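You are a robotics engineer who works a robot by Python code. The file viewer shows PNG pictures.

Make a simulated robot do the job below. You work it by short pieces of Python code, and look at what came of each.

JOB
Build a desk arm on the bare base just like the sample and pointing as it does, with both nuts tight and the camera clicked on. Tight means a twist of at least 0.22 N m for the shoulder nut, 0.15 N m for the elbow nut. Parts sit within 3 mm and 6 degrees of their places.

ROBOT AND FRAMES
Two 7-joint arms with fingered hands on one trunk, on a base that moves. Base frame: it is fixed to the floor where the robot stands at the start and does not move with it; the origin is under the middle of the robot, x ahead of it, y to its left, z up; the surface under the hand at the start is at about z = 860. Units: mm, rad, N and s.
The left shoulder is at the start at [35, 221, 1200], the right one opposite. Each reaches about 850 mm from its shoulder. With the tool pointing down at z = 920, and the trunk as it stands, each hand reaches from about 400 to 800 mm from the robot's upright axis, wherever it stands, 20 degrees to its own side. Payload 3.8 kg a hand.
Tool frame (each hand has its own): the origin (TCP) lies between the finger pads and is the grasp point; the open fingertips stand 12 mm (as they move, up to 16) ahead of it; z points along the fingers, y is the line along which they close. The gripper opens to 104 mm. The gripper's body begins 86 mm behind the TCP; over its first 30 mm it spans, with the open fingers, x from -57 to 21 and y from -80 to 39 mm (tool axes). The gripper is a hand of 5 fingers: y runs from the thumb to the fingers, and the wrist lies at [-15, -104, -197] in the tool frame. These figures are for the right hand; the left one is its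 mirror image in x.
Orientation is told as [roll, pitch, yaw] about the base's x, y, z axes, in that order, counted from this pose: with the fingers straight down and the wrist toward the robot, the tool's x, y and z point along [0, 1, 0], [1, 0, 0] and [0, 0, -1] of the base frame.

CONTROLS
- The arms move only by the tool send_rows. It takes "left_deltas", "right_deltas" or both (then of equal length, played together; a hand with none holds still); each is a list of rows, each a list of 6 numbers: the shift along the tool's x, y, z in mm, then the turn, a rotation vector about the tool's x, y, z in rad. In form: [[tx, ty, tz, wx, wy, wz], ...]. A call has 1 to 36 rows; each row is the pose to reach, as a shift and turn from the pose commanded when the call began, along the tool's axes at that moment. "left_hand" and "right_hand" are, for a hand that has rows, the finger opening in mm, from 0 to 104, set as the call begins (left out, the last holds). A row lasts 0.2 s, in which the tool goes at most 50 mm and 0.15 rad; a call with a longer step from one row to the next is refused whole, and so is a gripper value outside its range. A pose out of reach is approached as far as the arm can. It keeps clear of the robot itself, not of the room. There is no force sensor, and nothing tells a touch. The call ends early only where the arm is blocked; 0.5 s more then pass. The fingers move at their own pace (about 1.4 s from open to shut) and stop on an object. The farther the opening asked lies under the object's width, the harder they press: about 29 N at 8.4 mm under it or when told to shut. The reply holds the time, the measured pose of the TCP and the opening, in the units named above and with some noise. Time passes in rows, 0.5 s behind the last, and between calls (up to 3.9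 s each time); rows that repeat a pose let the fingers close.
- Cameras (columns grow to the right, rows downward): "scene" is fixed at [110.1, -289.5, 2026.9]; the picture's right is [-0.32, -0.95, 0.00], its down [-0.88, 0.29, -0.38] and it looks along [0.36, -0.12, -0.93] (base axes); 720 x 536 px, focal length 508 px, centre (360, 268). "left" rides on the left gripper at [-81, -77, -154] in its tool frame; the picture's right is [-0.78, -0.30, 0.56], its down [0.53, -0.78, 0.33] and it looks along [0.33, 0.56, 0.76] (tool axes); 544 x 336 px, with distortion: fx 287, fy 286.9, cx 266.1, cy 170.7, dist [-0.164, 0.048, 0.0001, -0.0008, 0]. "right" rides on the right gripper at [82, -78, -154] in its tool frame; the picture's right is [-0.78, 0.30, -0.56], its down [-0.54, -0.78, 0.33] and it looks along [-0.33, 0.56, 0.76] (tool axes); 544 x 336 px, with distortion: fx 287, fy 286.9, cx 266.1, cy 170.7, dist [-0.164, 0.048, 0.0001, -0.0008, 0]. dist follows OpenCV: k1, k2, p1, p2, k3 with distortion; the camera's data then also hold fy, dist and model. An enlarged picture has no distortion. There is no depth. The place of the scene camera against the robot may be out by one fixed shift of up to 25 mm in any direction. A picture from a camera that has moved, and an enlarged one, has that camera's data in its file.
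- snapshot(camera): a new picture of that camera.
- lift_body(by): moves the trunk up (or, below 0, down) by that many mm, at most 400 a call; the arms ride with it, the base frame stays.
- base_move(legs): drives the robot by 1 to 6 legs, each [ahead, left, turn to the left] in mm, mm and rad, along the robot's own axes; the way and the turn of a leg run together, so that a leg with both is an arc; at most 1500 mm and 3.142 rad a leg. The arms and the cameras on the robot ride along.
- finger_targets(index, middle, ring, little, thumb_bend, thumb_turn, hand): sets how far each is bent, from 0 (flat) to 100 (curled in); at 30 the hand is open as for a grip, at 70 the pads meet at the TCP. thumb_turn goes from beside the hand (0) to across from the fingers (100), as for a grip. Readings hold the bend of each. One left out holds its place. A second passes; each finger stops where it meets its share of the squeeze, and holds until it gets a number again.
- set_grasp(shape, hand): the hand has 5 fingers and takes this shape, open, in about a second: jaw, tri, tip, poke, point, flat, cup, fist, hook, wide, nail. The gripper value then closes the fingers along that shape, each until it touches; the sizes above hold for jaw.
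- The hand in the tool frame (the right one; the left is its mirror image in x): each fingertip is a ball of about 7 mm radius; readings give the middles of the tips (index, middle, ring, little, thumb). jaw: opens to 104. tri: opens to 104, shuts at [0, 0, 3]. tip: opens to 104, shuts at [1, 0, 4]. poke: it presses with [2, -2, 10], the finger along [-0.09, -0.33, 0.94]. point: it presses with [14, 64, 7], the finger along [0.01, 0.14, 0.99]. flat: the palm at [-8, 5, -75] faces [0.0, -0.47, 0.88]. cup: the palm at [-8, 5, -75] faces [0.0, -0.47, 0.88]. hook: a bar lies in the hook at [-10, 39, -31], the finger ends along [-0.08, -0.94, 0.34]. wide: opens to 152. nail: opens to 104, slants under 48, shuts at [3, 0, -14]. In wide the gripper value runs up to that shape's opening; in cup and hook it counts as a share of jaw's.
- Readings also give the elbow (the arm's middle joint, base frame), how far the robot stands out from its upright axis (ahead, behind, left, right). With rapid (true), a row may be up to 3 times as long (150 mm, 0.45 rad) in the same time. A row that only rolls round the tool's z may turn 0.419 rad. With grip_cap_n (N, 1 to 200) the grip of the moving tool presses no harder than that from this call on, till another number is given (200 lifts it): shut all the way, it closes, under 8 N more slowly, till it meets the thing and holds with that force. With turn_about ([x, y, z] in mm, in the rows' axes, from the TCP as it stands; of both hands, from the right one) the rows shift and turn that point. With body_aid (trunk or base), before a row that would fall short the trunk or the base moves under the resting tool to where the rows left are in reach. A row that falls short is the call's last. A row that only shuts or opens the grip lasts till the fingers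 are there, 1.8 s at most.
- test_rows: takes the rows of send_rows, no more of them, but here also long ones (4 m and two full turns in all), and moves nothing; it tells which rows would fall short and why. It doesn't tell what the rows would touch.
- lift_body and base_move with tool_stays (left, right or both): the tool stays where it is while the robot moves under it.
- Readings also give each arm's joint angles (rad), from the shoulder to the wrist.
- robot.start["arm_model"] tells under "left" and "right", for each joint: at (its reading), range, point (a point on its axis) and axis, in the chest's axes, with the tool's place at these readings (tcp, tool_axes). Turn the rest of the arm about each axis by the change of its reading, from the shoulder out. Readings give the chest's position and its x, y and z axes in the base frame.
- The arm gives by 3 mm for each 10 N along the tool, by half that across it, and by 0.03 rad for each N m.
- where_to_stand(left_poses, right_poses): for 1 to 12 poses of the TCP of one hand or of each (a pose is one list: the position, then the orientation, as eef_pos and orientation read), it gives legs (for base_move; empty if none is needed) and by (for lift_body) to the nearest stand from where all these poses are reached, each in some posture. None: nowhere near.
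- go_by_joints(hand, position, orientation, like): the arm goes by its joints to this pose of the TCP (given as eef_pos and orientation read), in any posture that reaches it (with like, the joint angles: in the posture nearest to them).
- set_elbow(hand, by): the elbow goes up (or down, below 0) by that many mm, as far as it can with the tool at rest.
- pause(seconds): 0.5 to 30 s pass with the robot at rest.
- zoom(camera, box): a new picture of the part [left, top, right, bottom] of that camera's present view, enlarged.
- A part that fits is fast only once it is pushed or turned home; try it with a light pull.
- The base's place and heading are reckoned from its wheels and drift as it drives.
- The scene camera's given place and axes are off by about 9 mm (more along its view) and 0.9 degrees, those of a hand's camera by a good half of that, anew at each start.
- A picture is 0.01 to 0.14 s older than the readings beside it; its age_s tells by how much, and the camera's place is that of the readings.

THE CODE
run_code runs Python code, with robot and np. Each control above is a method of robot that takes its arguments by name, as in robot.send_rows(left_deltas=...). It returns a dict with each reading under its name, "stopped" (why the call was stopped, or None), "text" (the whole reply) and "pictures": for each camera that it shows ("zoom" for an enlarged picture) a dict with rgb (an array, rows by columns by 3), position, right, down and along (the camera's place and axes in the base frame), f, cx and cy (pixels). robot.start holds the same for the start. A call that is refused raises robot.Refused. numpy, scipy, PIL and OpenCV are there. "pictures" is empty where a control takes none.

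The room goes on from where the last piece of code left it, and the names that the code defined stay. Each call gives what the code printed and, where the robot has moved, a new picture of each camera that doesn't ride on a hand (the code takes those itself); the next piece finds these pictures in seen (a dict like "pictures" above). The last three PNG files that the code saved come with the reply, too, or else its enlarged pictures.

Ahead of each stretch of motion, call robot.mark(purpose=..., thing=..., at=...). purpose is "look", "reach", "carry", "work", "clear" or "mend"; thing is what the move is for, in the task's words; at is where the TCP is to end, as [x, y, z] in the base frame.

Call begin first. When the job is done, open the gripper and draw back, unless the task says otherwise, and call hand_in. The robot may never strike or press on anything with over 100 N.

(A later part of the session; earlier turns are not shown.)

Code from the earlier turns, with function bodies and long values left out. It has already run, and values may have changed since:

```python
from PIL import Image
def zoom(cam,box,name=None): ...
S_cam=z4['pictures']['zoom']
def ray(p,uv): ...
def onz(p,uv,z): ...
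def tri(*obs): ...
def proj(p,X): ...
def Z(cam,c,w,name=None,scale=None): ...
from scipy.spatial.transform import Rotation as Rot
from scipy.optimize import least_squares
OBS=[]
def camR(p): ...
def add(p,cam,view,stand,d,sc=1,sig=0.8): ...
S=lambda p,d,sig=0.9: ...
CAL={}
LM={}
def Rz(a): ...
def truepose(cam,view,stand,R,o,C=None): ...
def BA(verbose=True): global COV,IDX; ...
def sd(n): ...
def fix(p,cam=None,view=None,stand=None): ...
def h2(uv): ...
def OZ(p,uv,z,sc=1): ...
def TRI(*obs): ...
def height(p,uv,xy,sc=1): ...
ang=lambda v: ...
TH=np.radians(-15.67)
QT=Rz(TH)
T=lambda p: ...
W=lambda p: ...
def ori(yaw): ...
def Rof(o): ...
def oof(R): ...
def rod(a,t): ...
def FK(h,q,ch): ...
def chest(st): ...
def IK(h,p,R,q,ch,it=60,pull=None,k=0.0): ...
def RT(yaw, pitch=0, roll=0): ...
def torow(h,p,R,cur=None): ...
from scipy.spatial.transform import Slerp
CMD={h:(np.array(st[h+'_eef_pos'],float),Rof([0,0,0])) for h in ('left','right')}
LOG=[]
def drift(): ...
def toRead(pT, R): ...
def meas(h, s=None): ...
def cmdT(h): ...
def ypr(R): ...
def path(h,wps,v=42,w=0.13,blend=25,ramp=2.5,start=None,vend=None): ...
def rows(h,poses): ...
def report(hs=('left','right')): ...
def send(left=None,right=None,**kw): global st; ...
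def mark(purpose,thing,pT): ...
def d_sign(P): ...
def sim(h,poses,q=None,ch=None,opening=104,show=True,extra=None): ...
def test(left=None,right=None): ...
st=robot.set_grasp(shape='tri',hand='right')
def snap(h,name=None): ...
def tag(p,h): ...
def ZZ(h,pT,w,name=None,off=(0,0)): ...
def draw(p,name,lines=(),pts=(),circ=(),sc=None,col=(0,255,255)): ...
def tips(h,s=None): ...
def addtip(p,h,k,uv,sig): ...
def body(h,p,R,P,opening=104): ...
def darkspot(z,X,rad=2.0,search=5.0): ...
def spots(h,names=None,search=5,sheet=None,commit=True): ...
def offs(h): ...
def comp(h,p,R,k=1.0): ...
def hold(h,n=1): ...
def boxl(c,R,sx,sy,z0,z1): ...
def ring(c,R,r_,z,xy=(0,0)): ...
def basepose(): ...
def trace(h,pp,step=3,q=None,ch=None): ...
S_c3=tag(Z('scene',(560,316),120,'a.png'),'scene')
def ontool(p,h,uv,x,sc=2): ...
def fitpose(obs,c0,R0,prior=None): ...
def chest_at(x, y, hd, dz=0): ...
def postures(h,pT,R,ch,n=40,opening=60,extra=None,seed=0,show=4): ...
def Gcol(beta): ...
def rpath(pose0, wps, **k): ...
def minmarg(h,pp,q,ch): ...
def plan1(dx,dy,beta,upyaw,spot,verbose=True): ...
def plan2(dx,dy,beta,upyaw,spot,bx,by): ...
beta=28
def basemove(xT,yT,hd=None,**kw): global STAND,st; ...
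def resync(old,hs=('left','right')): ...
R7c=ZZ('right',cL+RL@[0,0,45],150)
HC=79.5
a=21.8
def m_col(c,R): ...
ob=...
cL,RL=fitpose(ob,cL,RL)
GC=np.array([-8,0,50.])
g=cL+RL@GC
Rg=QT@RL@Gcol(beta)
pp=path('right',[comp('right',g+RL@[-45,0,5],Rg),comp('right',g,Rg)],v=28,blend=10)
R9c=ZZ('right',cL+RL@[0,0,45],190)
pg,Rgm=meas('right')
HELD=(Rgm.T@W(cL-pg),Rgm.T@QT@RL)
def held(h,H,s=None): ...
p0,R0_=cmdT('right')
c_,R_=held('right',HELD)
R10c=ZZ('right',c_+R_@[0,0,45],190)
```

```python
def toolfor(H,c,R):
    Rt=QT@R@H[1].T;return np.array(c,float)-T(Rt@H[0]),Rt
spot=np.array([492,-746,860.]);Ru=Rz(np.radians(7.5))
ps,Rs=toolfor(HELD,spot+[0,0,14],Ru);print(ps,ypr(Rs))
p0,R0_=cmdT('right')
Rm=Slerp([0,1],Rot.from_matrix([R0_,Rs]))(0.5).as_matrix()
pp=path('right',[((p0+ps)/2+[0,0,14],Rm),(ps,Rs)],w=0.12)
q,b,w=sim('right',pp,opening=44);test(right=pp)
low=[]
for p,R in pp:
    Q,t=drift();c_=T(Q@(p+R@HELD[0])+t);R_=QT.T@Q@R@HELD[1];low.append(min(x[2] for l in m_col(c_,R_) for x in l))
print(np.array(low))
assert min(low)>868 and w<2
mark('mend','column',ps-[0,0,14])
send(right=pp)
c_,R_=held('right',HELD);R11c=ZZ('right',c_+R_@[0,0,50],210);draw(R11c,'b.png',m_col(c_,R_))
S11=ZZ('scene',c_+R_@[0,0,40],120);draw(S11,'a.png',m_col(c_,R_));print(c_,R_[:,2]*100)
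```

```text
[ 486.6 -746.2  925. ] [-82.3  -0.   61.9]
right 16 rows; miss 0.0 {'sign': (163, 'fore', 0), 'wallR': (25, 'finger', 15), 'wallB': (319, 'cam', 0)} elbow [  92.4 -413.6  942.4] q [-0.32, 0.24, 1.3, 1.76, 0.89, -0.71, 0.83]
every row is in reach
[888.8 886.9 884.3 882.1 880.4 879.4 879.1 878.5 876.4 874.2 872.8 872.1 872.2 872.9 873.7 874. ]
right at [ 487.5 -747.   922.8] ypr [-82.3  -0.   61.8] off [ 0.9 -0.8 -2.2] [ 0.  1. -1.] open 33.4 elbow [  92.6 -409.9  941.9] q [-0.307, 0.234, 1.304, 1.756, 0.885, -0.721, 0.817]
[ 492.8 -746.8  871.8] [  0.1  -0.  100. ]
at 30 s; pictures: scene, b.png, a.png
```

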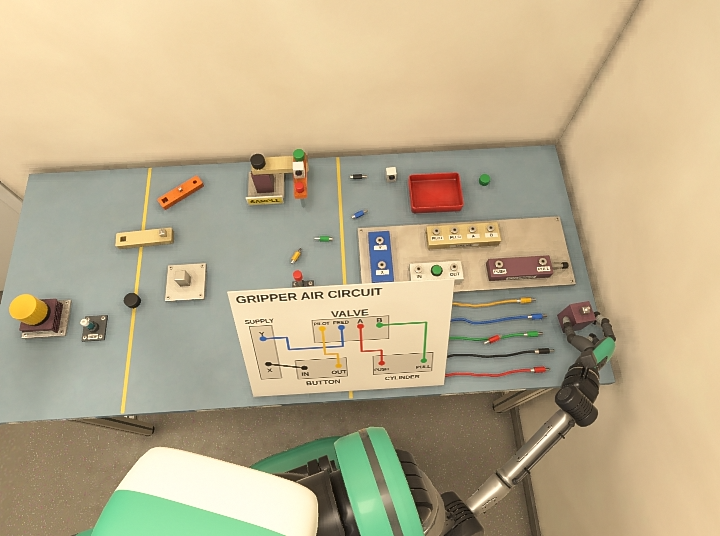

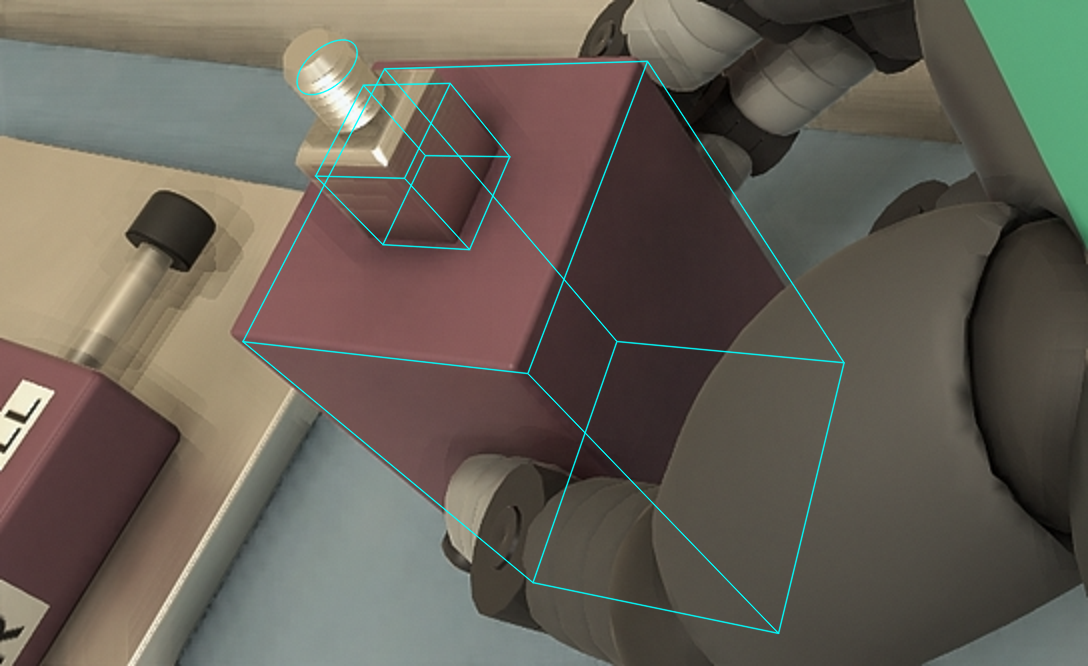

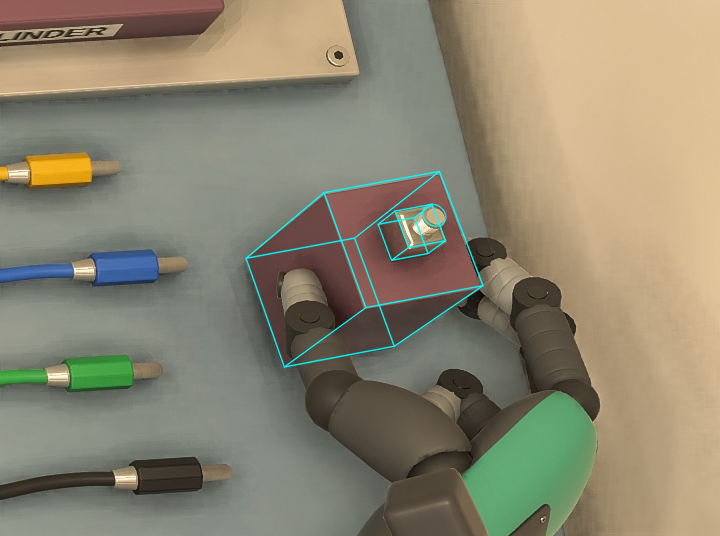

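```python
spots('right',['mNR','mFR','PULL'])
p0,R0_=cmdT('right')
send(right=path('right',[(p0-[0,0,13.0],R0_)],v=7,ramp=1.2))
c_,R_=held('right',HELD);print(c_)
mark('mend','column',(c_[0],c_[1],918))
p0,R0_=cmdT('right');Rv=RT(-82.4)
gv=np.array([c_[0]+0.5,c_[1]+0.5,918.])
pp=hold('right',2)+path('right',[(gv-offs('right')[0]*[1,1,0.5],Rv)],w=0.13)
q,b,w=sim('right',pp,opening=70);assert w<2
send(right=pp,right_hand=70)
R12c=ZZ('right',(c_[0],c_[1],912),170);draw(R12c,'b.png',m_col((c_[0],c_[1],860),Rz(np.radians(7.6))))
```

```text
right [('mFR', np.float64(5.1), np.float64(1.2)), ('PULL', np.float64(23.2), np.float64(1.1))]
right at [ 486.5 -745.7  909.3] ypr [-82.3   0.   61.7] off [-0.1  0.5 -2.7] [ 0.  3. -1.] open 33.4 elbow [  89.9 -406.7  937.5] q [-0.307, 0.223, 1.292, 1.731, 0.902, -0.691, 0.785]
[ 491.7 -745.5  858.3]
right 13 rows; miss 0.0 {'sign': (157, 'wrist', 12), 'wallR': (15, 'finger', 0), 'wallB': (403, 'cam', 12)} elbow [ 166.2 -531.8 1030.8] q [-0.38, 0.83, 0.96, 1.63, 0.32, -1.59, 1.05]
right at [ 493.  -746.4  916.1] ypr [-82.5  -0.1  -0.1] off [ 0.7 -0.9 -3.2] [-1.  2. -1.] open 71.3 elbow [ 162.8 -529.5 1031.4] q [-0.387, 0.827, 0.955, 1.628, 0.325, -1.583, 1.059]
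at 35 s; pictures: scene, b.png
```

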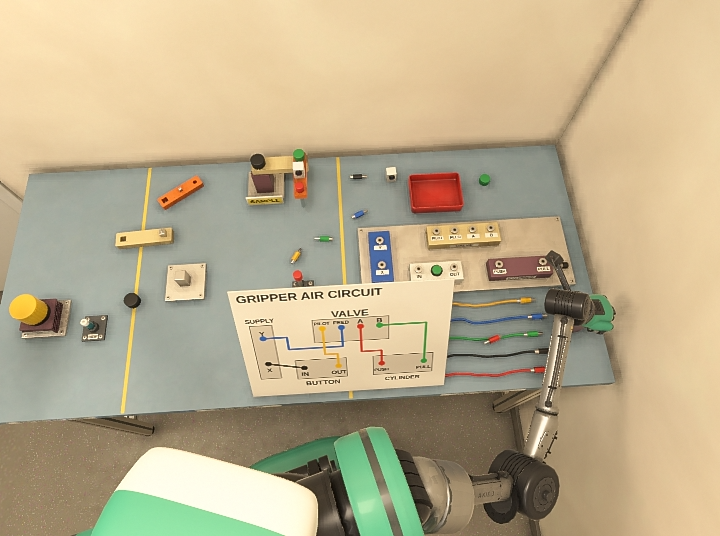

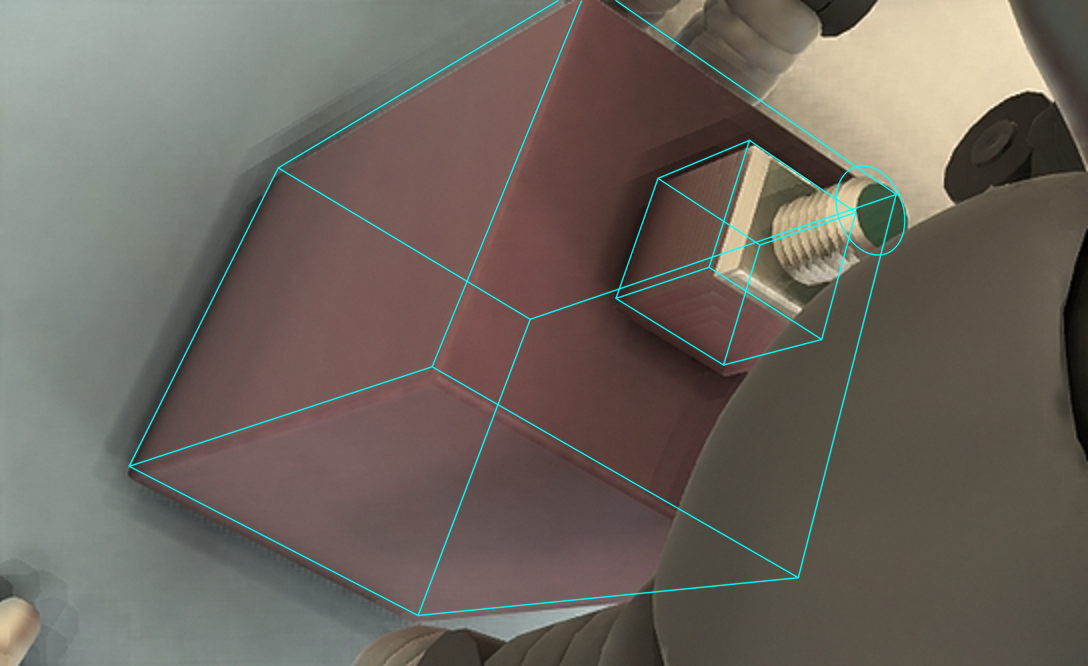

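```python
spots('right',['mNR','PULL'])
send(right=hold('right'),right_hand=0)
print(st['right_fingertips'],st['right_bend'],st['time_s'])
pg,Rgm=meas('right');HELD=(Rgm.T@W(np.array([c_[0],c_[1],859.3])-pg),Rgm.T@QT@Rz(np.radians(7.6-90)))
p0,R0_=cmdT('right')
mark('carry','column',(644,146,929))
send(right=path('right',[(p0+[0,0,30],R0_)],v=10,ramp=1.5))
print(st['right_fingertips'],st['right_bend'],st['time_s'])
c_,R_=held('right',HELD);R13c=ZZ('right',c_+R_@[0,0,52],190);draw(R13c,'b.png',m_col(c_,R_))
Image.fromarray(R13c['rgb']).resize((1088,666),Image.BICUBIC).save('c.png')
```

```text
right [('mNR', np.float64(10.2), np.float64(1.0)), ('PULL', np.float64(46.7), np.float64(1.6))]
right at [ 493.5 -746.2  916. ] ypr [-82.4  -0.1   0.1] off [ 1.1 -0.7 -3.3] [-1. -1. -0.] open 36.3 elbow [ 162.8 -529.5 1031.4] q [-0.386, 0.827, 0.955, 1.628, 0.326, -1.583, 1.058]
[[9.6, 22.9, 4.0], [-9.5, 23.8, 3.9], [-25.4, -6.6, -56.6], [-36.8, -8.2, -63.9], [0.0, -30.1, 3.0]] [58.0, 58.0, 97.0, 98.0, 55.0, 100.0] 36.6
right at [ 494.  -745.1  948. ] ypr [-82.4  -0.1   0.1] off [ 1.6  0.4 -1.3] [-1. -1. -0.] open 31.3 elbow [ 170.1 -536.6 1039.9] q [-0.377, 0.86, 1.0, 1.651, 0.34, -1.651, 1.028]
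[[9.6, 22.9, 4.0], [-9.5, 23.8, 3.9], [-26.0, -4.0, -65.7], [-36.8, -6.1, -70.9], [0.0, -29.1, 3.3]] [57.0, 58.0, 100.0, 100.0, 55.0, 100.0] 38.1
at 38 s; pictures: scene, b.png, c.png
```

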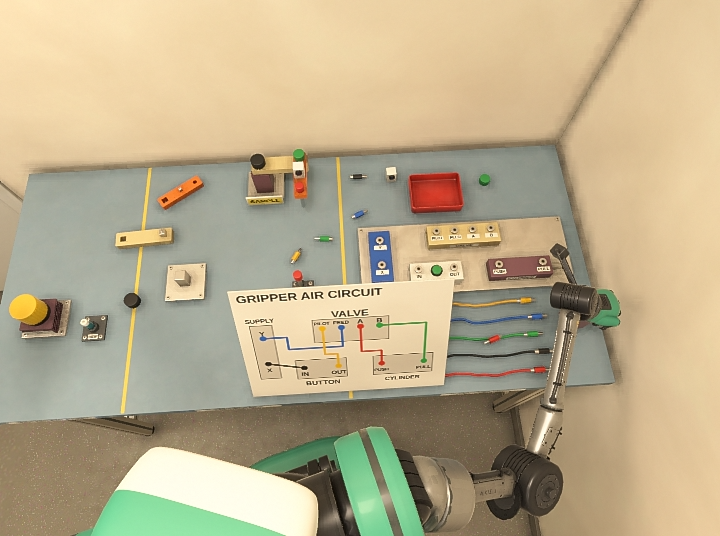

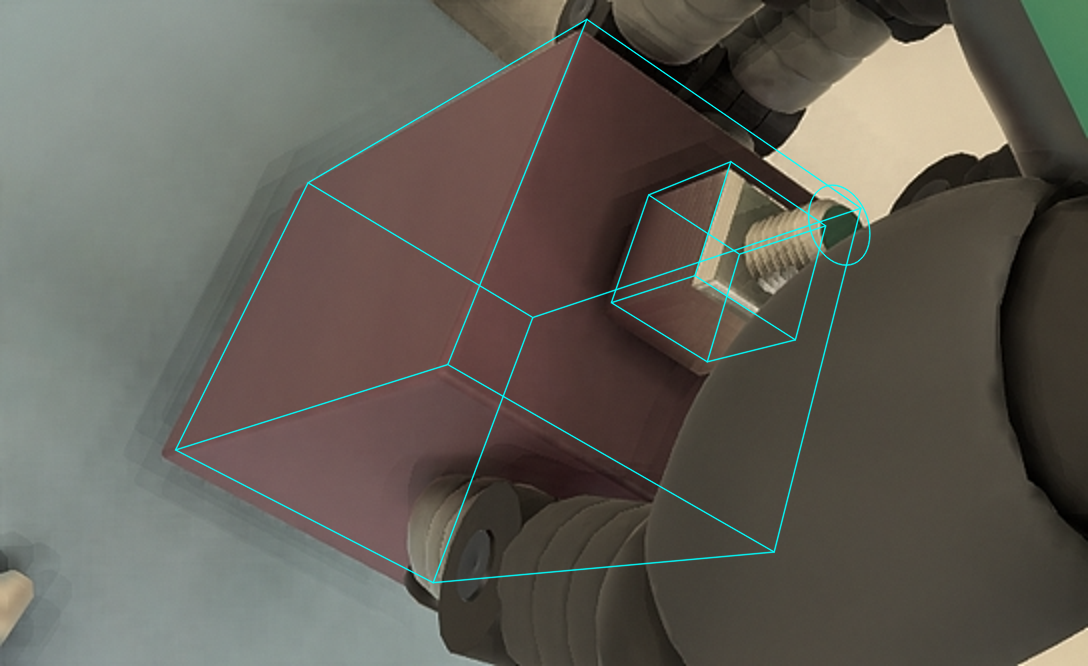

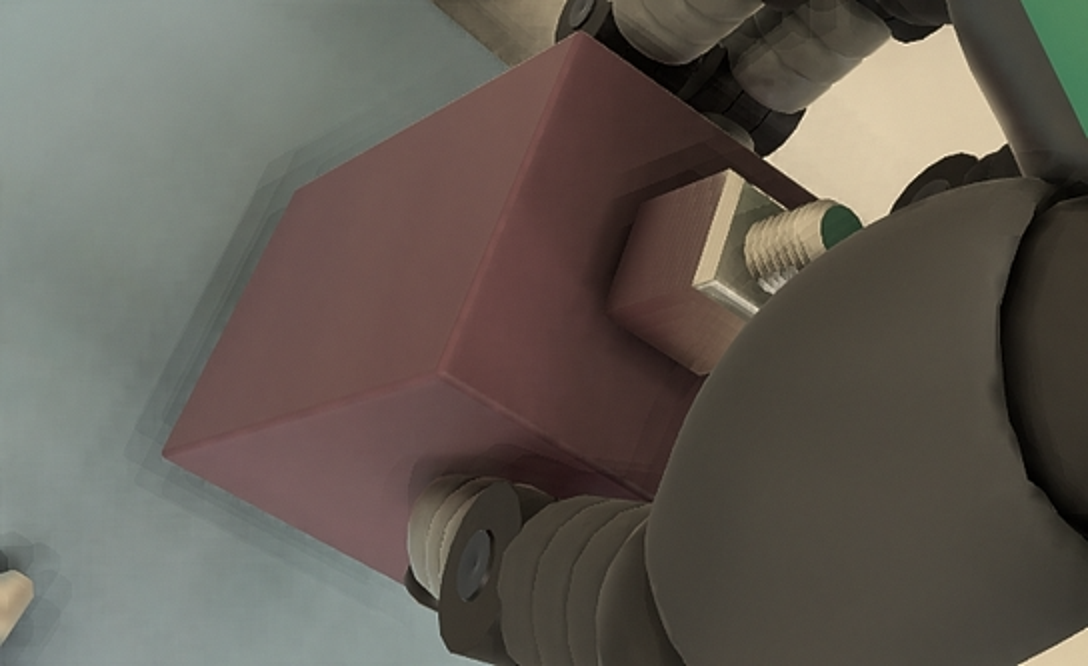

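```python
def robxy():
    x,y,th=st['robot x, y, heading'];Q,t=drift();return T(Q@[x,y,0]+t),np.degrees(th+np.arctan2(Q[1,0],Q[0,0])-TH)
def shifted(dT):
    Q,_=drift();d=Q.T@W(dT);c=chest(st);return (c[0]+d,c[1]),d
c0,_=robxy();print(c0)
for B in [(-10,70),(-20,120)]:
  dT=np.array([B[0]-c0[0],B[1]-c0[1],0]);chB,dR=shifted(dT);s0=(CMD['right'][0]+dR,CMD['right'][1])
  for wp in [[((560,-600,1000),RT(-45)),((660,-480,1100),RT(-20)),((690,-300,1140),RT(-5))],
           [((600,-590,1000),RT(-35)),((690,-450,1090),RT(-15)),((700,-280,1125),RT(0))],
           [((540,-610,1020),RT(-60)),((640,-500,1100),RT(-40)),((700,-300,1125),RT(-15))]]:
    pp=path('right',[(cmdT('right')[0]+dT+[20,0,40],RT(-75))]+wp+[((690,-20,1130),RT(5)),((644,140,1060),RT(0)),((644,146,1000),RT(0))],start=s0,v=46,blend=35)
    print(B);q,b,w=sim('right',pp,ch=chB,opening=44);print(minmarg('right',pp,np.array(st['right_joint angles']),chB))
    sim('right',[toRead((644,146,929),RT(0))],q=q,ch=chB,opening=44)
```

```text
[ 68.8 -86.7   0. ]
(-10, 70)
right 27 rows; miss 36.5 {'sign': (30, 'cam', 3), 'wallR': (173, 'palm', 4), 'wallB': (249, 'finger', 18)} elbow [ 358.3 -209.8 1281.7] q [-1.1, 2.53, 1.05, 1.61, 1.18, -0.94, 1.46]
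(0.04, 2)
right 1 rows; miss 55.0 {'sign': (13, 'wrist', 0), 'wallR': (535, 'elbow', 0), 'wallB': (295, 'finger', 0)} elbow [ 359.  -212.  1277.3] q [-1.1, 2.53, 0.88, 1.66, 1.07, -0.76, 1.62]
(-10, 70)
right 28 rows; miss 0.0 {'sign': (25, 'cam', 3), 'wallR': (177, 'palm', 5), 'wallB': (241, 'finger', 15)} elbow [ 356.9 -119.5 1086.3] q [1.18, 0.28, -0.83, 1.33, 0.39, -1.59, 0.9]
(0.32, 6)
right 1 rows; miss 0.0 {'sign': (20, 'fore', 0), 'wallR': (622, 'elbow', 0), 'wallB': (295, 'finger', 0)} elbow [ 343.8 -125.  1058.6] q [1.08, 0.29, -0.87, 1.3, 0.34, -1.46, 0.95]
(-10, 70)
right 26 rows; miss 51.0 {'sign': (37, 'cam', 1), 'wallR': (172, 'palm', 3), 'wallB': (240, 'finger', 13)} elbow [ 346.3 -219.8 1306.9] q [-0.97, 2.51, 0.9, 1.69, 1.21, -0.82, 1.51]
(0.05, 2)
right 1 rows; miss 74.8 {'sign': (-1, 'wrist', 0), 'wallR': (525, 'elbow', 0), 'wallB': (295, 'finger', 0)} elbow [ 347.1 -222.2 1303.1] q [-0.97, 2.51, 0.75, 1.74, 1.07, -0.67, 1.68]
(-20, 120)
right 27 rows; miss 15.5 {'sign': (3, 'cam', 2), 'wallR': (179, 'palm', 5), 'wallB': (249, 'finger', 18)} elbow [ 349.3 -162.  1276.2] q [-1.12, 2.52, 1.05, 1.54, 1.22, -0.99, 1.35]
(0.03, 1)
right 1 rows; miss 31.5 {'sign': (39, 'fore', 0), 'wallR': (583, 'elbow', 0), 'wallB': (295, 'finger', 0)} elbow [ 349.9 -164.4 1271.4] q [-1.12, 2.52, 0.87, 1.59, 1.11, -0.79, 1.53]
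(-20, 120)
right 28 rows; miss 0.1 {'sign': (1, 'cam', 3), 'wallR': (184, 'palm', 6), 'wallB': (241, 'finger', 15)} elbow [ 342.5 -103.6 1076.7] q [1.13, 0.39, -0.75, 1.41, 0.42, -1.58, 0.83]
(0.33, 6)
right 1 rows; miss 0.0 {'sign': (28, 'fore', 0), 'wallR': (638, 'elbow', 0), 'wallB': (295, 'finger', 0)} elbow [ 327.9 -109.4 1049.9] q [1.02, 0.39, -0.79, 1.38, 0.36, -1.45, 0.87]
(-20, 120)
right 27 rows; miss 14.8 {'sign': (5, 'cam', 0), 'wallR': (179, 'palm', 4), 'wallB': (240, 'finger', 14)} elbow [ 349.7 -160.7 1276.1] q [-1.12, 2.52, 1.05, 1.53, 1.22, -0.99, 1.35]
(0.03, 1)
right 1 rows; miss 30.7 {'sign': (39, 'fore', 0), 'wallR': (584, 'elbow', 0), 'wallB': (295, 'finger', 0)} elbow [ 350.3 -163.1 1271.3] q [-1.12, 2.52, 0.87, 1.59, 1.12, -0.8, 1.52]
at 38 s; pictures: none, as the robot has not moved
```

```python
for up,ya in [((760,-640,1080),-20),((800,-600,1090),-15),((780,-560,1100),-15),((740,-680,1060),-25)]:
  up=np.array(up,float)
  pp1=path('right',[((560,-735,1000),RT(-65)),(up,RT(ya))],v=44,blend=35)
  print('==',up);q1,b,w=sim('right',pp1,opening=44)
  for B in [(-10,100)]:
    dT=np.array([B[0]-c0[0],B[1]-c0[1],0]);chB,dR=shifted(dT);s0=(pp1[-1][0]+dR,pp1[-1][1])
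    sim('right',[s0],q=q1,ch=chB)
    pp=path('right',[((700,-250,1125),RT(0)),((690,-20,1125),RT(5)),((644,140,1060),RT(0)),((644,146,1000),RT(0))],start=s0,v=46,blend=35)
    q,b,w=sim('right',pp,q=q1,ch=chB,opening=44);print(minmarg('right',pp,q1,chB))
    sim('right',[toRead((644,146,929),RT(0))],q=q,ch=chB,opening=44)
```

```text
== [ 760. -640. 1080.]
right 11 rows; miss 0.0 {'sign': (161, 'elbow', 10), 'wallR': (29, 'finger', 0), 'wallB': (178, 'finger', 10)} elbow [ 345.5 -510.9 1274.8] q [-0.7, 2.0, 0.48, 0.79, 1.95, -0.9, 0.12]
right 1 rows; miss 0.0 {'sign': (93, 'finger', 0), 'wallR': (309, 'palm', 0), 'wallB': (236, 'finger', 0)} elbow [ 266.8 -324.3 1274.8] q [-0.7, 2.0, 0.48, 0.79, 1.95, -0.9, 0.12]
right 18 rows; miss 31.7 {'sign': (68, 'wrist', 17), 'wallR': (318, 'palm', 0), 'wallB': (241, 'finger', 5)} elbow [ 350.2 -188.6 1298. ] q [-1.01, 2.51, 0.94, 1.64, 1.23, -0.89, 1.45]
(0.06, 2)
right 1 rows; miss 52.6 {'sign': (21, 'wrist', 0), 'wallR': (556, 'elbow', 0), 'wallB': (295, 'finger', 0)} elbow [ 350.9 -191.1 1293.8] q [-1.01, 2.51, 0.77, 1.7, 1.09, -0.72, 1.63]
== [ 800. -600. 1090.]
right 12 rows; miss 0.1 {'sign': (117, 'elbow', 11), 'wallR': (29, 'finger', 0), 'wallB': (138, 'finger', 11)} elbow [ 388.3 -469.9 1268.4] q [-0.95, 2.16, 0.64, 0.54, 2.14, -0.94, -0.03]
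right 1 rows; miss 0.0 {'sign': (124, 'fore', 0), 'wallR': (349, 'palm', 0), 'wallB': (195, 'finger', 0)} elbow [ 309.5 -283.2 1268.4] q [-0.95, 2.16, 0.64, 0.54, 2.14, -0.94, -0.03]
right 17 rows; miss 31.8 {'sign': (68, 'wrist', 16), 'wallR': (358, 'palm', 0), 'wallB': (218, 'finger', 0)} elbow [ 350.3 -189.2 1297.3] q [-1.01, 2.51, 0.94, 1.64, 1.22, -0.89, 1.45]
(0.06, 2)
right 1 rows; miss 52.6 {'sign': (21, 'wrist', 0), 'wallR': (555, 'elbow', 0), 'wallB': (295, 'finger', 0)} elbow [ 351.  -191.7 1293.1] q [-1.01, 2.51, 0.77, 1.7, 1.09, -0.72, 1.63]
== [ 780. -560. 1100.]
right 12 rows; miss 0.0 {'sign': (146, 'fore', 6), 'wallR': (29, 'finger', 0), 'wallB': (158, 'finger', 11)} elbow [ 349.4 -500.8 1292.3] q [-0.65, 2.06, 0.5, 0.95, 1.88, -0.92, 0.25]
right 1 rows; miss 0.0 {'sign': (110, 'finger', 0), 'wallR': (389, 'palm', 0), 'wallB': (215, 'finger', 0)} elbow [ 270.6 -314.2 1292.3] q [-0.65, 2.06, 0.5, 0.95, 1.88, -0.92, 0.25]
right 16 rows; miss 30.8 {'sign': (68, 'wrist', 15), 'wallR': (398, 'palm', 0), 'wallB': (237, 'finger', 0)} elbow [ 352.1 -191.3 1290.4] q [-1.04, 2.5, 0.98, 1.64, 1.2, -0.92, 1.44]
(0.07, 2)
right 1 rows; miss 50.4 {'sign': (22, 'wrist', 0), 'wallR': (553, 'elbow', 0), 'wallB': (295, 'finger', 0)} elbow [ 352.8 -193.7 1286. ] q [-1.04, 2.5, 0.81, 1.69, 1.08, -0.74, 1.61]
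== [ 740. -680. 1060.]
right 11 rows; miss 0.1 {'sign': (161, 'wrist', 1), 'wallR': (29, 'finger', 0), 'wallB': (199, 'finger', 10)} elbow [ 335.7 -521.6 1265.2] q [-0.68, 1.94, 0.42, 0.78, 1.93, -0.87, 0.16]
right 1 rows; miss 0.0 {'sign': (82, 'palm', 0), 'wallR': (269, 'palm', 0), 'wallB': (257, 'finger', 0)} elbow [ 256.9 -335.  1265.2] q [-0.68, 1.94, 0.42, 0.78, 1.93, -0.87, 0.16]
right 19 rows; miss 32.2 {'sign': (68, 'wrist', 18), 'wallR': (278, 'palm', 0), 'wallB': (241, 'finger', 7)} elbow [ 349.4 -188.  1300.7] q [-1.0, 2.51, 0.92, 1.64, 1.23, -0.88, 1.46]
(0.05, 2)
right 1 rows; miss 53.6 {'sign': (21, 'wrist', 0), 'wallR': (556, 'elbow', 0), 'wallB': (295, 'finger', 0)} elbow [ 350.1 -190.5 1296.5] q [-1.0, 2.51, 0.76, 1.7, 1.1, -0.71, 1.63]
at 38 s; pictures: none, as the robot has not moved
```

```python
def elbow_by(h,q,by,ch):
    p,R,P,A=FK(h,q,ch);z0=P[3][2]
    for i in range(200):
        t,Rt,P,A=FK(h,q,ch);J=np.vstack([np.cross(A,t-P).T/200,A.T]);n=np.linalg.svd(J)[2][-1]
        dz=(np.cross(A[:3],P[3]-P[:3])[:,2]*n[:3]).sum();e=z0+by-P[3][2]
        if abs(e)<1 or abs(dz)<3: break
        q=IK(h,p,R,q+n*np.clip(e/dz,-.05,.05),ch)[0]
    return q
qn=np.array(st['right_joint angles'])
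for by in (-30,-60):
  q0=elbow_by('right',qn,by,chest(st));print('by',by,q0.round(2).tolist(),T(FK('right',q0,chest(st))[2][3]))
  for up,ya in [((720,-660,1070),-25),((760,-640,1090),-20)]:
    up=np.array(up,float)
    pp1=path('right',[((560,-735,1000),RT(-65)),(up,RT(ya))],v=44,blend=35)
    print('==',up);q1,b,w=sim('right',pp1,q=q0,opening=44);print(minmarg('right',pp1,q0,chest(st)))
    B=(-10,100);dT=np.array([B[0]-c0[0],B[1]-c0[1],0]);chB,dR=shifted(dT);s0=(pp1[-1][0]+dR,pp1[-1][1])
    pp=path('right',[((700,-250,1125),RT(0)),((690,-20,1125),RT(5)),((644,140,1060),RT(0)),((644,146,1000),RT(0))],start=s0,v=46,blend=35)
    q,b,w=sim('right',pp,q=q1,ch=chB,opening=44);print(minmarg('right',pp,q1,chB))
    sim('right',[toRead((644,146,929),RT(0))],q=q,ch=chB,opening=44)
```

```text
by -30 [-0.17, 0.77, 0.99, 1.65, 0.17, -1.69, 0.88] [ 189.9 -512.4 1009.1]
== [ 720. -660. 1070.]
right 11 rows; miss 0.0 {'sign': (120, 'elbow', 10), 'wallR': (29, 'finger', 0), 'wallB': (219, 'finger', 10)} elbow [ 327.7 -531.1 1149.5] q [0.86, 1.24, -0.11, 1.03, 0.85, -1.35, 0.18]
(0.32, 6)
right 18 rows; miss 0.0 {'sign': (37, 'elbow', 17), 'wallR': (298, 'palm', 0), 'wallB': (242, 'finger', 6)} elbow [ 351.7 -109.6 1073.8] q [1.12, 0.34, -0.76, 1.41, 0.38, -1.61, 0.85]
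(0.31, 6)
right 1 rows; miss 0.0 {'sign': (23, 'fore', 0), 'wallR': (631, 'elbow', 0), 'wallB': (295, 'finger', 0)} elbow [ 336.9 -116.  1046.7] q [1.01, 0.35, -0.79, 1.38, 0.33, -1.48, 0.9]
== [ 760. -640. 1090.]
right 11 rows; miss 0.0 {'sign': (76, 'elbow', 10), 'wallR': (29, 'finger', 0), 'wallB': (178, 'finger', 10)} elbow [ 375.4 -494.6 1169.2] q [1.26, 1.07, -0.28, 0.78, 0.7, -1.36, -0.0]
(0.32, 6)
right 18 rows; miss 0.0 {'sign': (37, 'elbow', 17), 'wallR': (318, 'palm', 0), 'wallB': (241, 'finger', 5)} elbow [ 351.2 -108.6 1072.6] q [1.12, 0.33, -0.75, 1.41, 0.37, -1.61, 0.85]
(0.3, 6)
right 1 rows; miss 0.0 {'sign': (23, 'fore', 0), 'wallR': (632, 'elbow', 0), 'wallB': (295, 'finger', 0)} elbow [ 336.2 -115.1 1045.5] q [1.01, 0.34, -0.79, 1.38, 0.32, -1.48, 0.89]
by -60 [0.11, 0.63, 1.02, 1.65, -0.09, -1.7, 0.65] [ 233.6 -471.1  979.1]
== [ 720. -660. 1070.]
right 11 rows; miss 0.0 {'sign': (67, 'elbow', 10), 'wallR': (29, 'finger', 0), 'wallB': (219, 'finger', 10)} elbow [ 357.7 -497.4 1116.7] q [0.9, 1.01, 0.24, 1.02, 0.47, -1.48, 0.01]
(0.31, 6)
right 18 rows; miss 0.0 {'sign': (37, 'elbow', 13), 'wallR': (298, 'palm', 0), 'wallB': (242, 'finger', 6)} elbow [ 332.1  -72.2 1042.1] q [1.0, 0.17, -0.51, 1.41, 0.13, -1.66, 0.68]
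(0.24, 6)
right 1 rows; miss 0.0 {'sign': (33, 'fore', 0), 'wallR': (666, 'elbow', 0), 'wallB': (295, 'finger', 0)} elbow [ 313.5  -81.  1015. ] q [0.88, 0.19, -0.53, 1.38, 0.1, -1.52, 0.72]
== [ 760. -640. 1090.]
right 11 rows; miss 0.0 {'sign': (52, 'elbow', 10), 'wallR': (29, 'finger', 0), 'wallB': (178, 'finger', 10)} elbow [ 390.2 -475.6 1157. ] q [1.23, 0.95, 0.02, 0.77, 0.43, -1.42, -0.1]
(0.31, 6)
right 18 rows; miss 0.0 {'sign': (37, 'elbow', 13), 'wallR': (318, 'palm', 0), 'wallB': (241, 'finger', 5)} elbow [ 332.3  -72.7 1042.4] q [1.0, 0.18, -0.51, 1.41, 0.14, -1.66, 0.68]
(0.24, 6)
right 1 rows; miss 0.0 {'sign': (32, 'fore', 0), 'wallR': (666, 'elbow', 0), 'wallB': (295, 'finger', 0)} elbow [ 313.8  -81.4 1015.3] q [0.89, 0.19, -0.54, 1.38, 0.1, -1.52, 0.72]
at 38 s; pictures: none, as the robot has not moved
```

```python
def elbow(h,by):
    global st
    st=robot.set_elbow(hand=h,by=by);LOG.append(st)
    if st['stopped']: print('STOPPED',st['stopped'])
    report([h])
elbow('right',-45)
pp1=path('right',[((560,-735,1000),RT(-65)),((735,-660,1085),RT(-22))],v=40,blend=35)
q1,b,w=sim('right',pp1,opening=44);assert w<2 and b['sign'][0]>40
send(right=pp1)
print(st['right_fingertips'])
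c_,R_=held('right',HELD);R14c=ZZ('right',c_+R_@[0,0,52],190);draw(R14c,'b.png',m_col(c_,R_))
R14=snap('right','a.png')
```

```text
right at [ 494.1 -744.9  947.7] ypr [-82.5   0.2   0. ] off [ 1.8  0.6 -1.6] [ 4.  1. -2.] open 31.3 elbow [ 197.9 -505.9 1000.7] q [-0.108, 0.74, 0.993, 1.651, 0.117, -1.7, 0.831]
right 11 rows; miss 0.0 {'sign': (93, 'elbow', 10), 'wallR': (29, 'finger', 0), 'wallB': (203, 'finger', 10)} elbow [ 354.7 -512.6 1154.7] q [1.08, 1.15, -0.15, 0.89, 0.74, -1.39, 0.03]
right at [ 736.9 -658.3 1084.4] ypr [-22.    0.1  -0.3] off [ 1.9  1.7 -0.6] [-4.  4. -0.] open 31.5 elbow [ 353.9 -507.1 1151.2] q [1.072, 1.114, -0.084, 0.897, 0.675, -1.408, 0.016]
[[9.6, 22.9, 4.0], [-9.5, 23.8, 3.9], [-26.0, -4.0, -65.7], [-36.8, -6.1, -70.9], [0.0, -29.1, 3.3]]
at 42 s; pictures: scene, b.png, a.png
```

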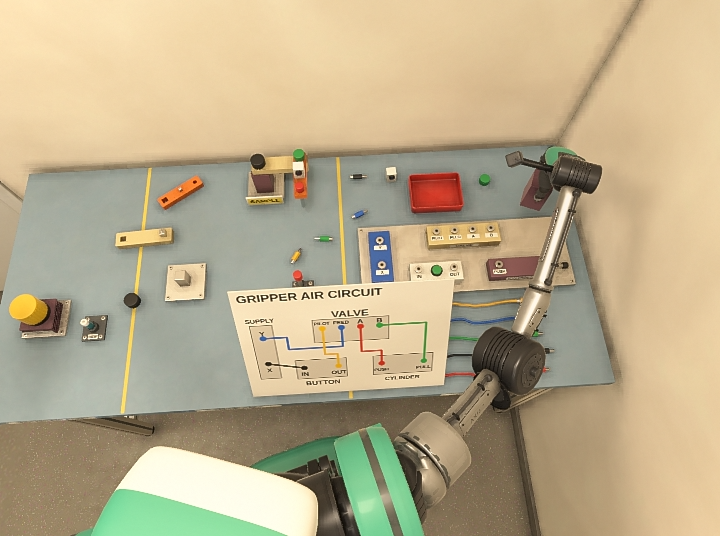

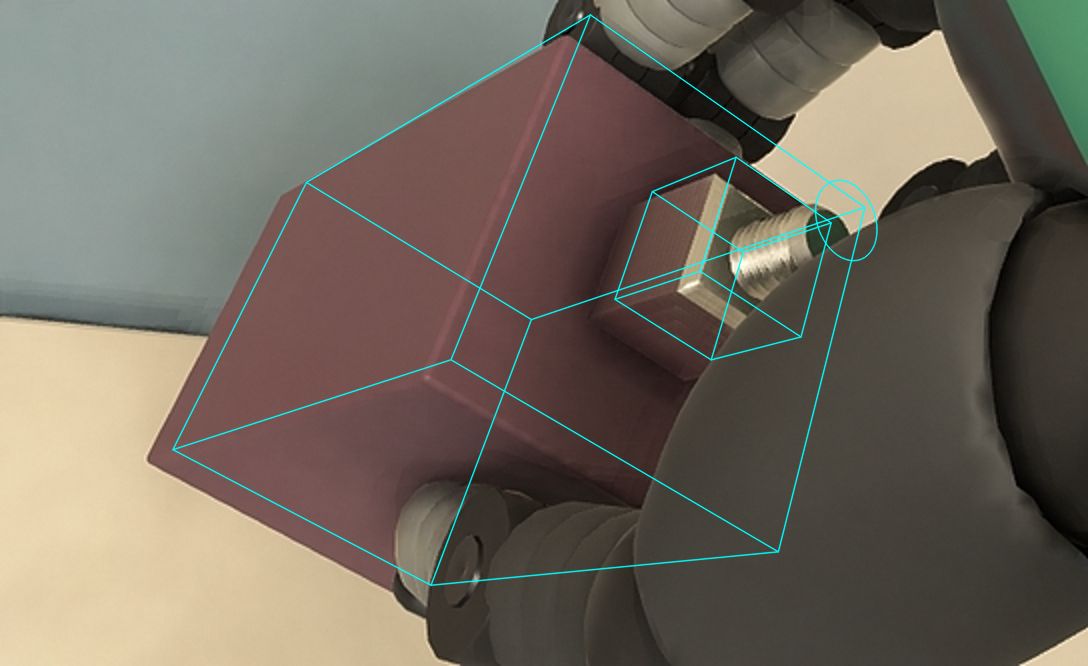

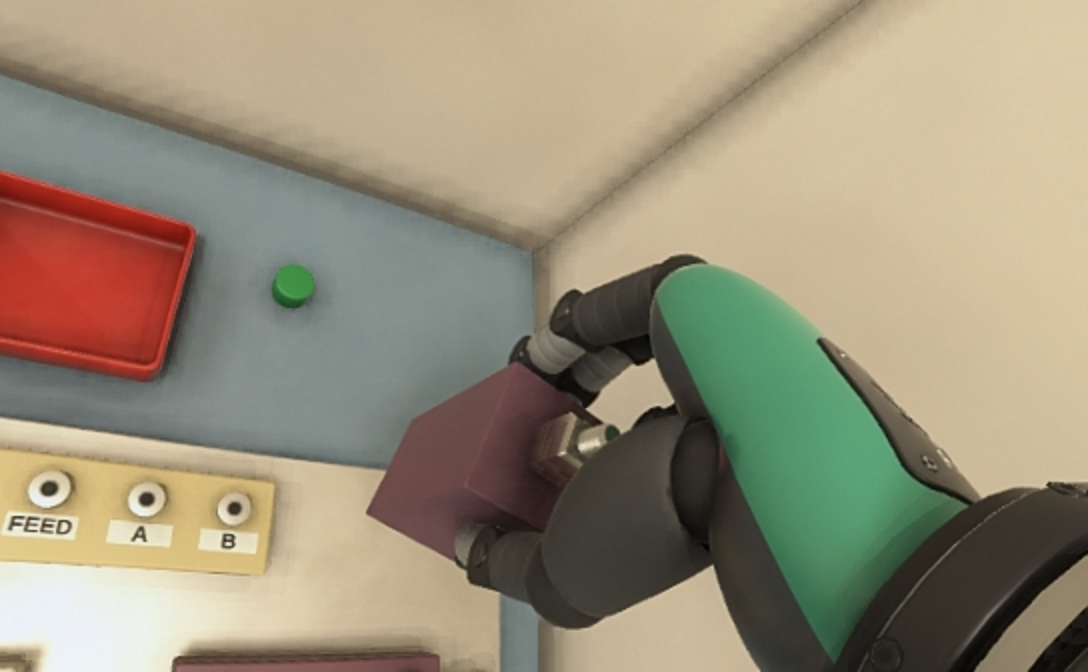

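```python
R14n=ZZ('right',(878,-608,872),92,'a.png')
spots('right',['pA_','pB_','mFR'])
np.set_printoptions(precision=2)
for nm in ['R1','R2','R3','R4c','R5','R7','R8','R9c','R10c','R11c','R12c','R13c','R14']:
    p=globals()[nm];s=p['st'];Rt=Rof(s['right_orientation']);pt=np.array(s['right_eef_pos'])
    Rc=Rt.T@camR(p)
    if nm=='R1': Rc0=Rc
    t,Rf,_,_=FK('right',s['right_joint angles'],chest(s))
    print(nm,s['time_s'],Rt.T@(np.array(p['position'])-pt),Rot.from_matrix(Rc@Rc0.T).as_rotvec()*1000,'FK-read',Rt.T@(t-pt))
np.set_printoptions(precision=1)
```

```text
right [('pA_', np.float64(47.4), np.float64(0.5)), ('pB_', np.float64(45.4), np.float64(0.2))]
R1 0.9 [  82.5   -76.55 -152.88] [0. 0. 0.] FK-read [ 0.39 -0.06  1.58]
R2 4.7 [  81.88  -76.58 -153.87] [ 2.12 -0.03  3.43] FK-read [-1.62 -1.48  0.62]
R3 6.3 [  82.27  -77.25 -152.38] [-2.38  0.44  0.19] FK-read [-0.43 -0.41  1.76]
R4c 8.6 [  80.18  -77.5  -152.8 ] [-3.37  2.66 -0.71] FK-read [-1.7  -0.92  0.85]
R5 14.2 [  80.58  -78.9  -154.29] [-3.01  1.22 -1.04] FK-read [-0.93 -0.49 -0.46]
R7 21.5 [  80.89  -77.3  -152.38] [-1.62 -0.54  0.86] FK-read [-1.18  0.21  0.72]
R8 23.0 [  81.01  -76.4  -153.94] [-0.85 -1.25  1.04] FK-read [-0.92  0.36 -0.41]
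R9c 24.5 [  80.97  -76.43 -154.03] [-1.06 -0.72  0.94] FK-read [-0.94  0.02  0.44]
R10c 26.1 [  80.74  -76.17 -154.82] [-2.84  0.53  1.27] FK-read [-1.22  0.08 -0.92]
R11c 29.5 [  82.17  -77.32 -154.32] [-1.68 -0.83  1.3 ] FK-read [-0.03 -1.35 -0.28]
R12c 34.8 [  80.27  -78.43 -154.84] [-1.3   0.41  1.54] FK-read [-1.65 -0.96 -0.96]
R13c 38.1 [  81.45  -77.43 -154.  ] [ 0.25 -1.87  2.8 ] FK-read [-2.27  0.03  0.31]
R14 41.7 [  81.18  -78.85 -151.85] [-0.79 -0.85 -2.86] FK-read [-0.15 -1.16  1.16]
at 42 s; pictures: a.png
```

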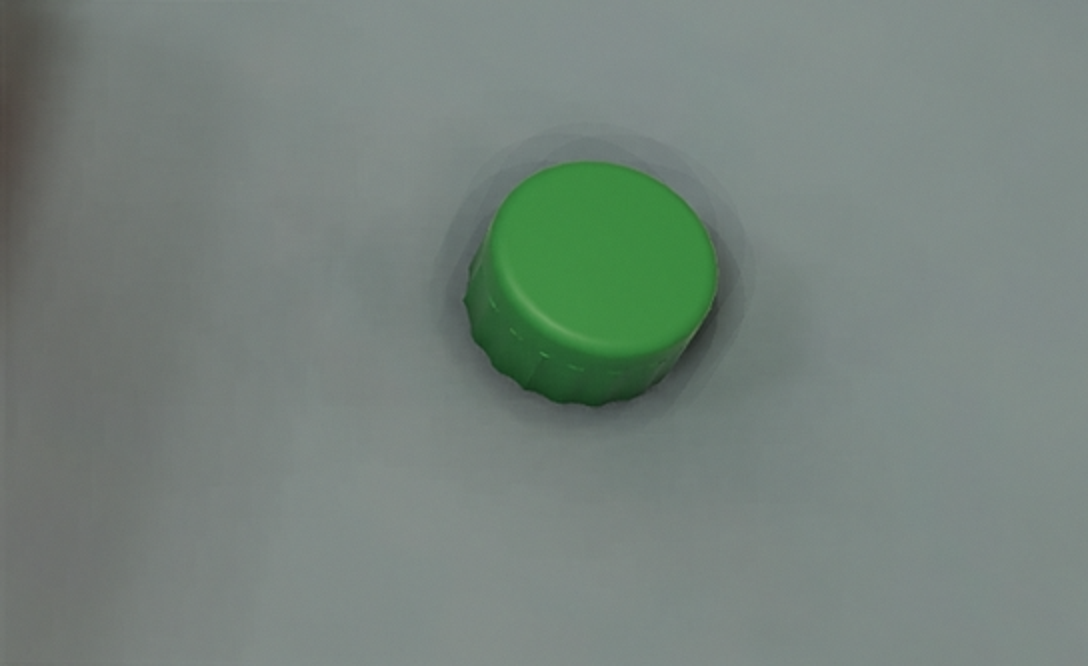

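```python
np.set_printoptions(precision=4)
for nm in ['R0','R1','R3','R4c','R8','R9c']:
    p=globals()[nm];print(nm,p['position'],p['along'],p['right'])
for k,v in CAL.items():
    if k[0]=='v': print(k,v[:3].round(2),(v[3:]*1000).round(1))
np.set_printoptions(precision=1)
```

```text
R0 [ 351.3 -331.8 1349.5] [ 0.556  -0.3339 -0.7612] [ 0.297  -0.7755  0.5571]
R1 [ 351.2 -331.7 1349.5] [ 0.556  -0.334  -0.7612] [ 0.2969 -0.7756  0.5571]
R3 [ 274.2 -745.7 1073.5] [ 0.0615 -0.6417 -0.7644] [-0.4515 -0.7009  0.5521]
R4c [ 274.1 -747.2 1072.9] [ 0.0618 -0.641  -0.7651] [-0.4507 -0.7018  0.5516]
R8 [ 446.7 -804.3 1007.7] [-0.7015 -0.2897 -0.6512] [-0.495  -0.4592  0.7376]
R9c [ 446.7 -804.5 1007.8] [-0.7011 -0.2899 -0.6515] [-0.4954 -0.459   0.7374]
('v', 'L0') [-0.33  0.27 -0.13] [0.2 0.3 1. ]
('v', 'R0') [-0.11 -0.24  0.17] [ 0.4  1.2 -0.3]
('v', 'R4.7') [-0.13  0.31 -0.13] [-0.2  0.1  0.2]
('v', 'R14.2') [0.38 0.04 0.07] [-0.5 -1.1  0.5]
('v', 'R6.3') [ 0.09 -0.17  0.11] [-0.4 -0.2  0. ]
('v', 'L14.2') [ 0.1  -0.19  0.02] [-0.8 -0.4  0.2]
('v', 'L21.5') [-0.07 -0.01  0.02] [ 0.2  0.3 -0.9]
('v', 'R21.5') [ 0.07  0.01 -0.14] [ 0.3 -0.3 -0.1]
at 42 s; pictures: none, as the robot has not moved
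```

```python
VSIG=np.array([.6,.6,.6,.0015,.0015,.0015])
add(R14n,'right',R14n['view'],1,dict(gn=(603,259)),2,1.5);S(S_cam,dict(gn=(600,153)),1.0)
NOM={}
for h,nms in (('right',['R1','R2','R3','R4c','R5','R7','R8','R10c','R11c','R12c','R13c','R14']),):
    ts=[];Rs=[]
    for nm in nms:
        p=globals()[nm];s=p['st'];Rt=Rof(s[h+'_orientation']);ts.append(Rt.T@(np.array(p['position'])-s[h+'_eef_pos']));Rs.append(Rt.T@camR(p))
    NOM[h]=(np.mean(ts,0),Rot.from_matrix(Rs).mean().as_matrix())
Mx=np.diag([-1,1,1.]);NOM['left']=(Mx@NOM['right'][0],Mx@NOM['right'][1]@Mx)
print(NOM['right'][0],NOM['left'][1].T.round(2).tolist())
def toolof(p):
    """true tool pose (table position, attitude) from a hand camera's picture"""
    h=p['cam'];f=fix(p);c=CAL[('c',h)];Rg=camR(f)@Rot.from_rotvec(c[3:]).as_matrix().T;og=f['position']-Rg@c[:3]
    Rt=Rg@NOM[h][1].T;return T(og-Rt@NOM[h][0]),Rt
def locate(h,names=None,search=5,sheet=None):
    spots(h,names,search,sheet);p=snap(h);v=p['view'];ob=[o for o in OBS if o['view']==v]
    if not ob: return p
    def res(x):
        C=dict(CAL);C[('v',v)]=x*VSIG;R,o=truepose(h,v,p['stand'],ob[0]['R'],ob[0]['o'],C)
        r=[]
        for q in ob:
            c=(LM[q['n']]-o)@R;r.append((c[:2]/c[2]-q['xy'])/np.hypot(q['s'],0.08/c[2]))
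        return np.concatenate(r+[x])
    s=least_squares(res,np.zeros(6),loss='soft_l1',f_scale=2);CAL[('v',v)]=s.x*VSIG
    pt,Rt=toolof(p);pc,Rc=cmdT(h);OFF[h]=(pt-pc,Rt@Rc.T)
    print('view fix',CAL[('v',v)][:3].round(2),(CAL[('v',v)][3:]*1000).round(1),'res',np.abs(s.fun[:-6]).max().round(1),'tool',pt,ypr(Rt),'off',pt-pc)
    return p
OFF={}
mark('carry','column',(644,146,929))
basemove(-15,150)
pp=path('right',[((700,-230,1125),RT(0)),((690,-20,1120),RT(5)),((644,135,1060),RT(0.5)),((644,146,1000),RT(0.5))],v=44,blend=35)
q,b,w=sim('right',pp,opening=44);sim('right',[toRead((644,146,929),RT(0))],q=q,opening=44);test(right=pp)
assert w<2 and b['sign'][0]>32
send(right=pp)
R15=snap('right','a.png')
spots('right',['bFL','bFR','bNL','bNR'],search=12,sheet='b.png')
spots('left',['newNR'],search=12,sheet='c.png')
```

```text
[  81.3  -77.4 -153.5] [[-0.78, -0.3, 0.56], [0.54, -0.78, 0.33], [0.33, 0.56, 0.76]]
leg [-14.9 250.6] 0
now at [-11.5 141.7   0. ] 15.784591559026167
left at [ 385.8  627.7 1131.1] ypr [15.5 -0.1 -0.1] off [-1.7 -1.4  0.3] [-1. -0.  5.] open 103.6 elbow [  -5.5  658.5 1175.4] q [1.244, 1.257, -0.703, 1.843, 1.267, -1.482, 0.459]
right at [ 655.7 -424.8 1084.4] ypr [-22.    0.1  -0.1] off [ 1.9  1.7 -0.6] [-4.  4. -0.] open 31.0 elbow [ 276.  -274.4 1148.4] q [1.07, 1.114, -0.08, 0.895, 0.679, -1.407, 0.017]
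right 18 rows; miss 0.0 {'sign': (37, 'elbow', 17), 'wallR': (344, 'palm', 0), 'wallB': (242, 'finger', 6)} elbow [ 338.8  -86.  1051.1] q [1.01, 0.39, -0.6, 1.52, 0.35, -1.64, 0.74]
right 1 rows; miss 0.0 {'sign': (29, 'fore', 0), 'wallR': (654, 'elbow', 0), 'wallB': (295, 'finger', 0)} elbow [ 320.6  -93.1 1024.9] q [0.9, 0.4, -0.63, 1.49, 0.29, -1.5, 0.79]
every row is in reach
right at [647.2 148.8 995.4] ypr [ 0.6  0.1 -0.2] off [ 3.2  2.8 -4.6] [-4.  2.  1.] open 31.0 elbow [ 338.   -80.5 1049. ] q [1.007, 0.37, -0.588, 1.492, 0.321, -1.628, 0.723]
right [('bFL', np.float64(9.9), np.float64(4.3)), ('bNL', np.float64(11.4), np.float64(5.1)), ('bNR', np.float64(10.4), np.float64(4.9))]
left []
at 48 s; pictures: scene, a.png, b.png
```

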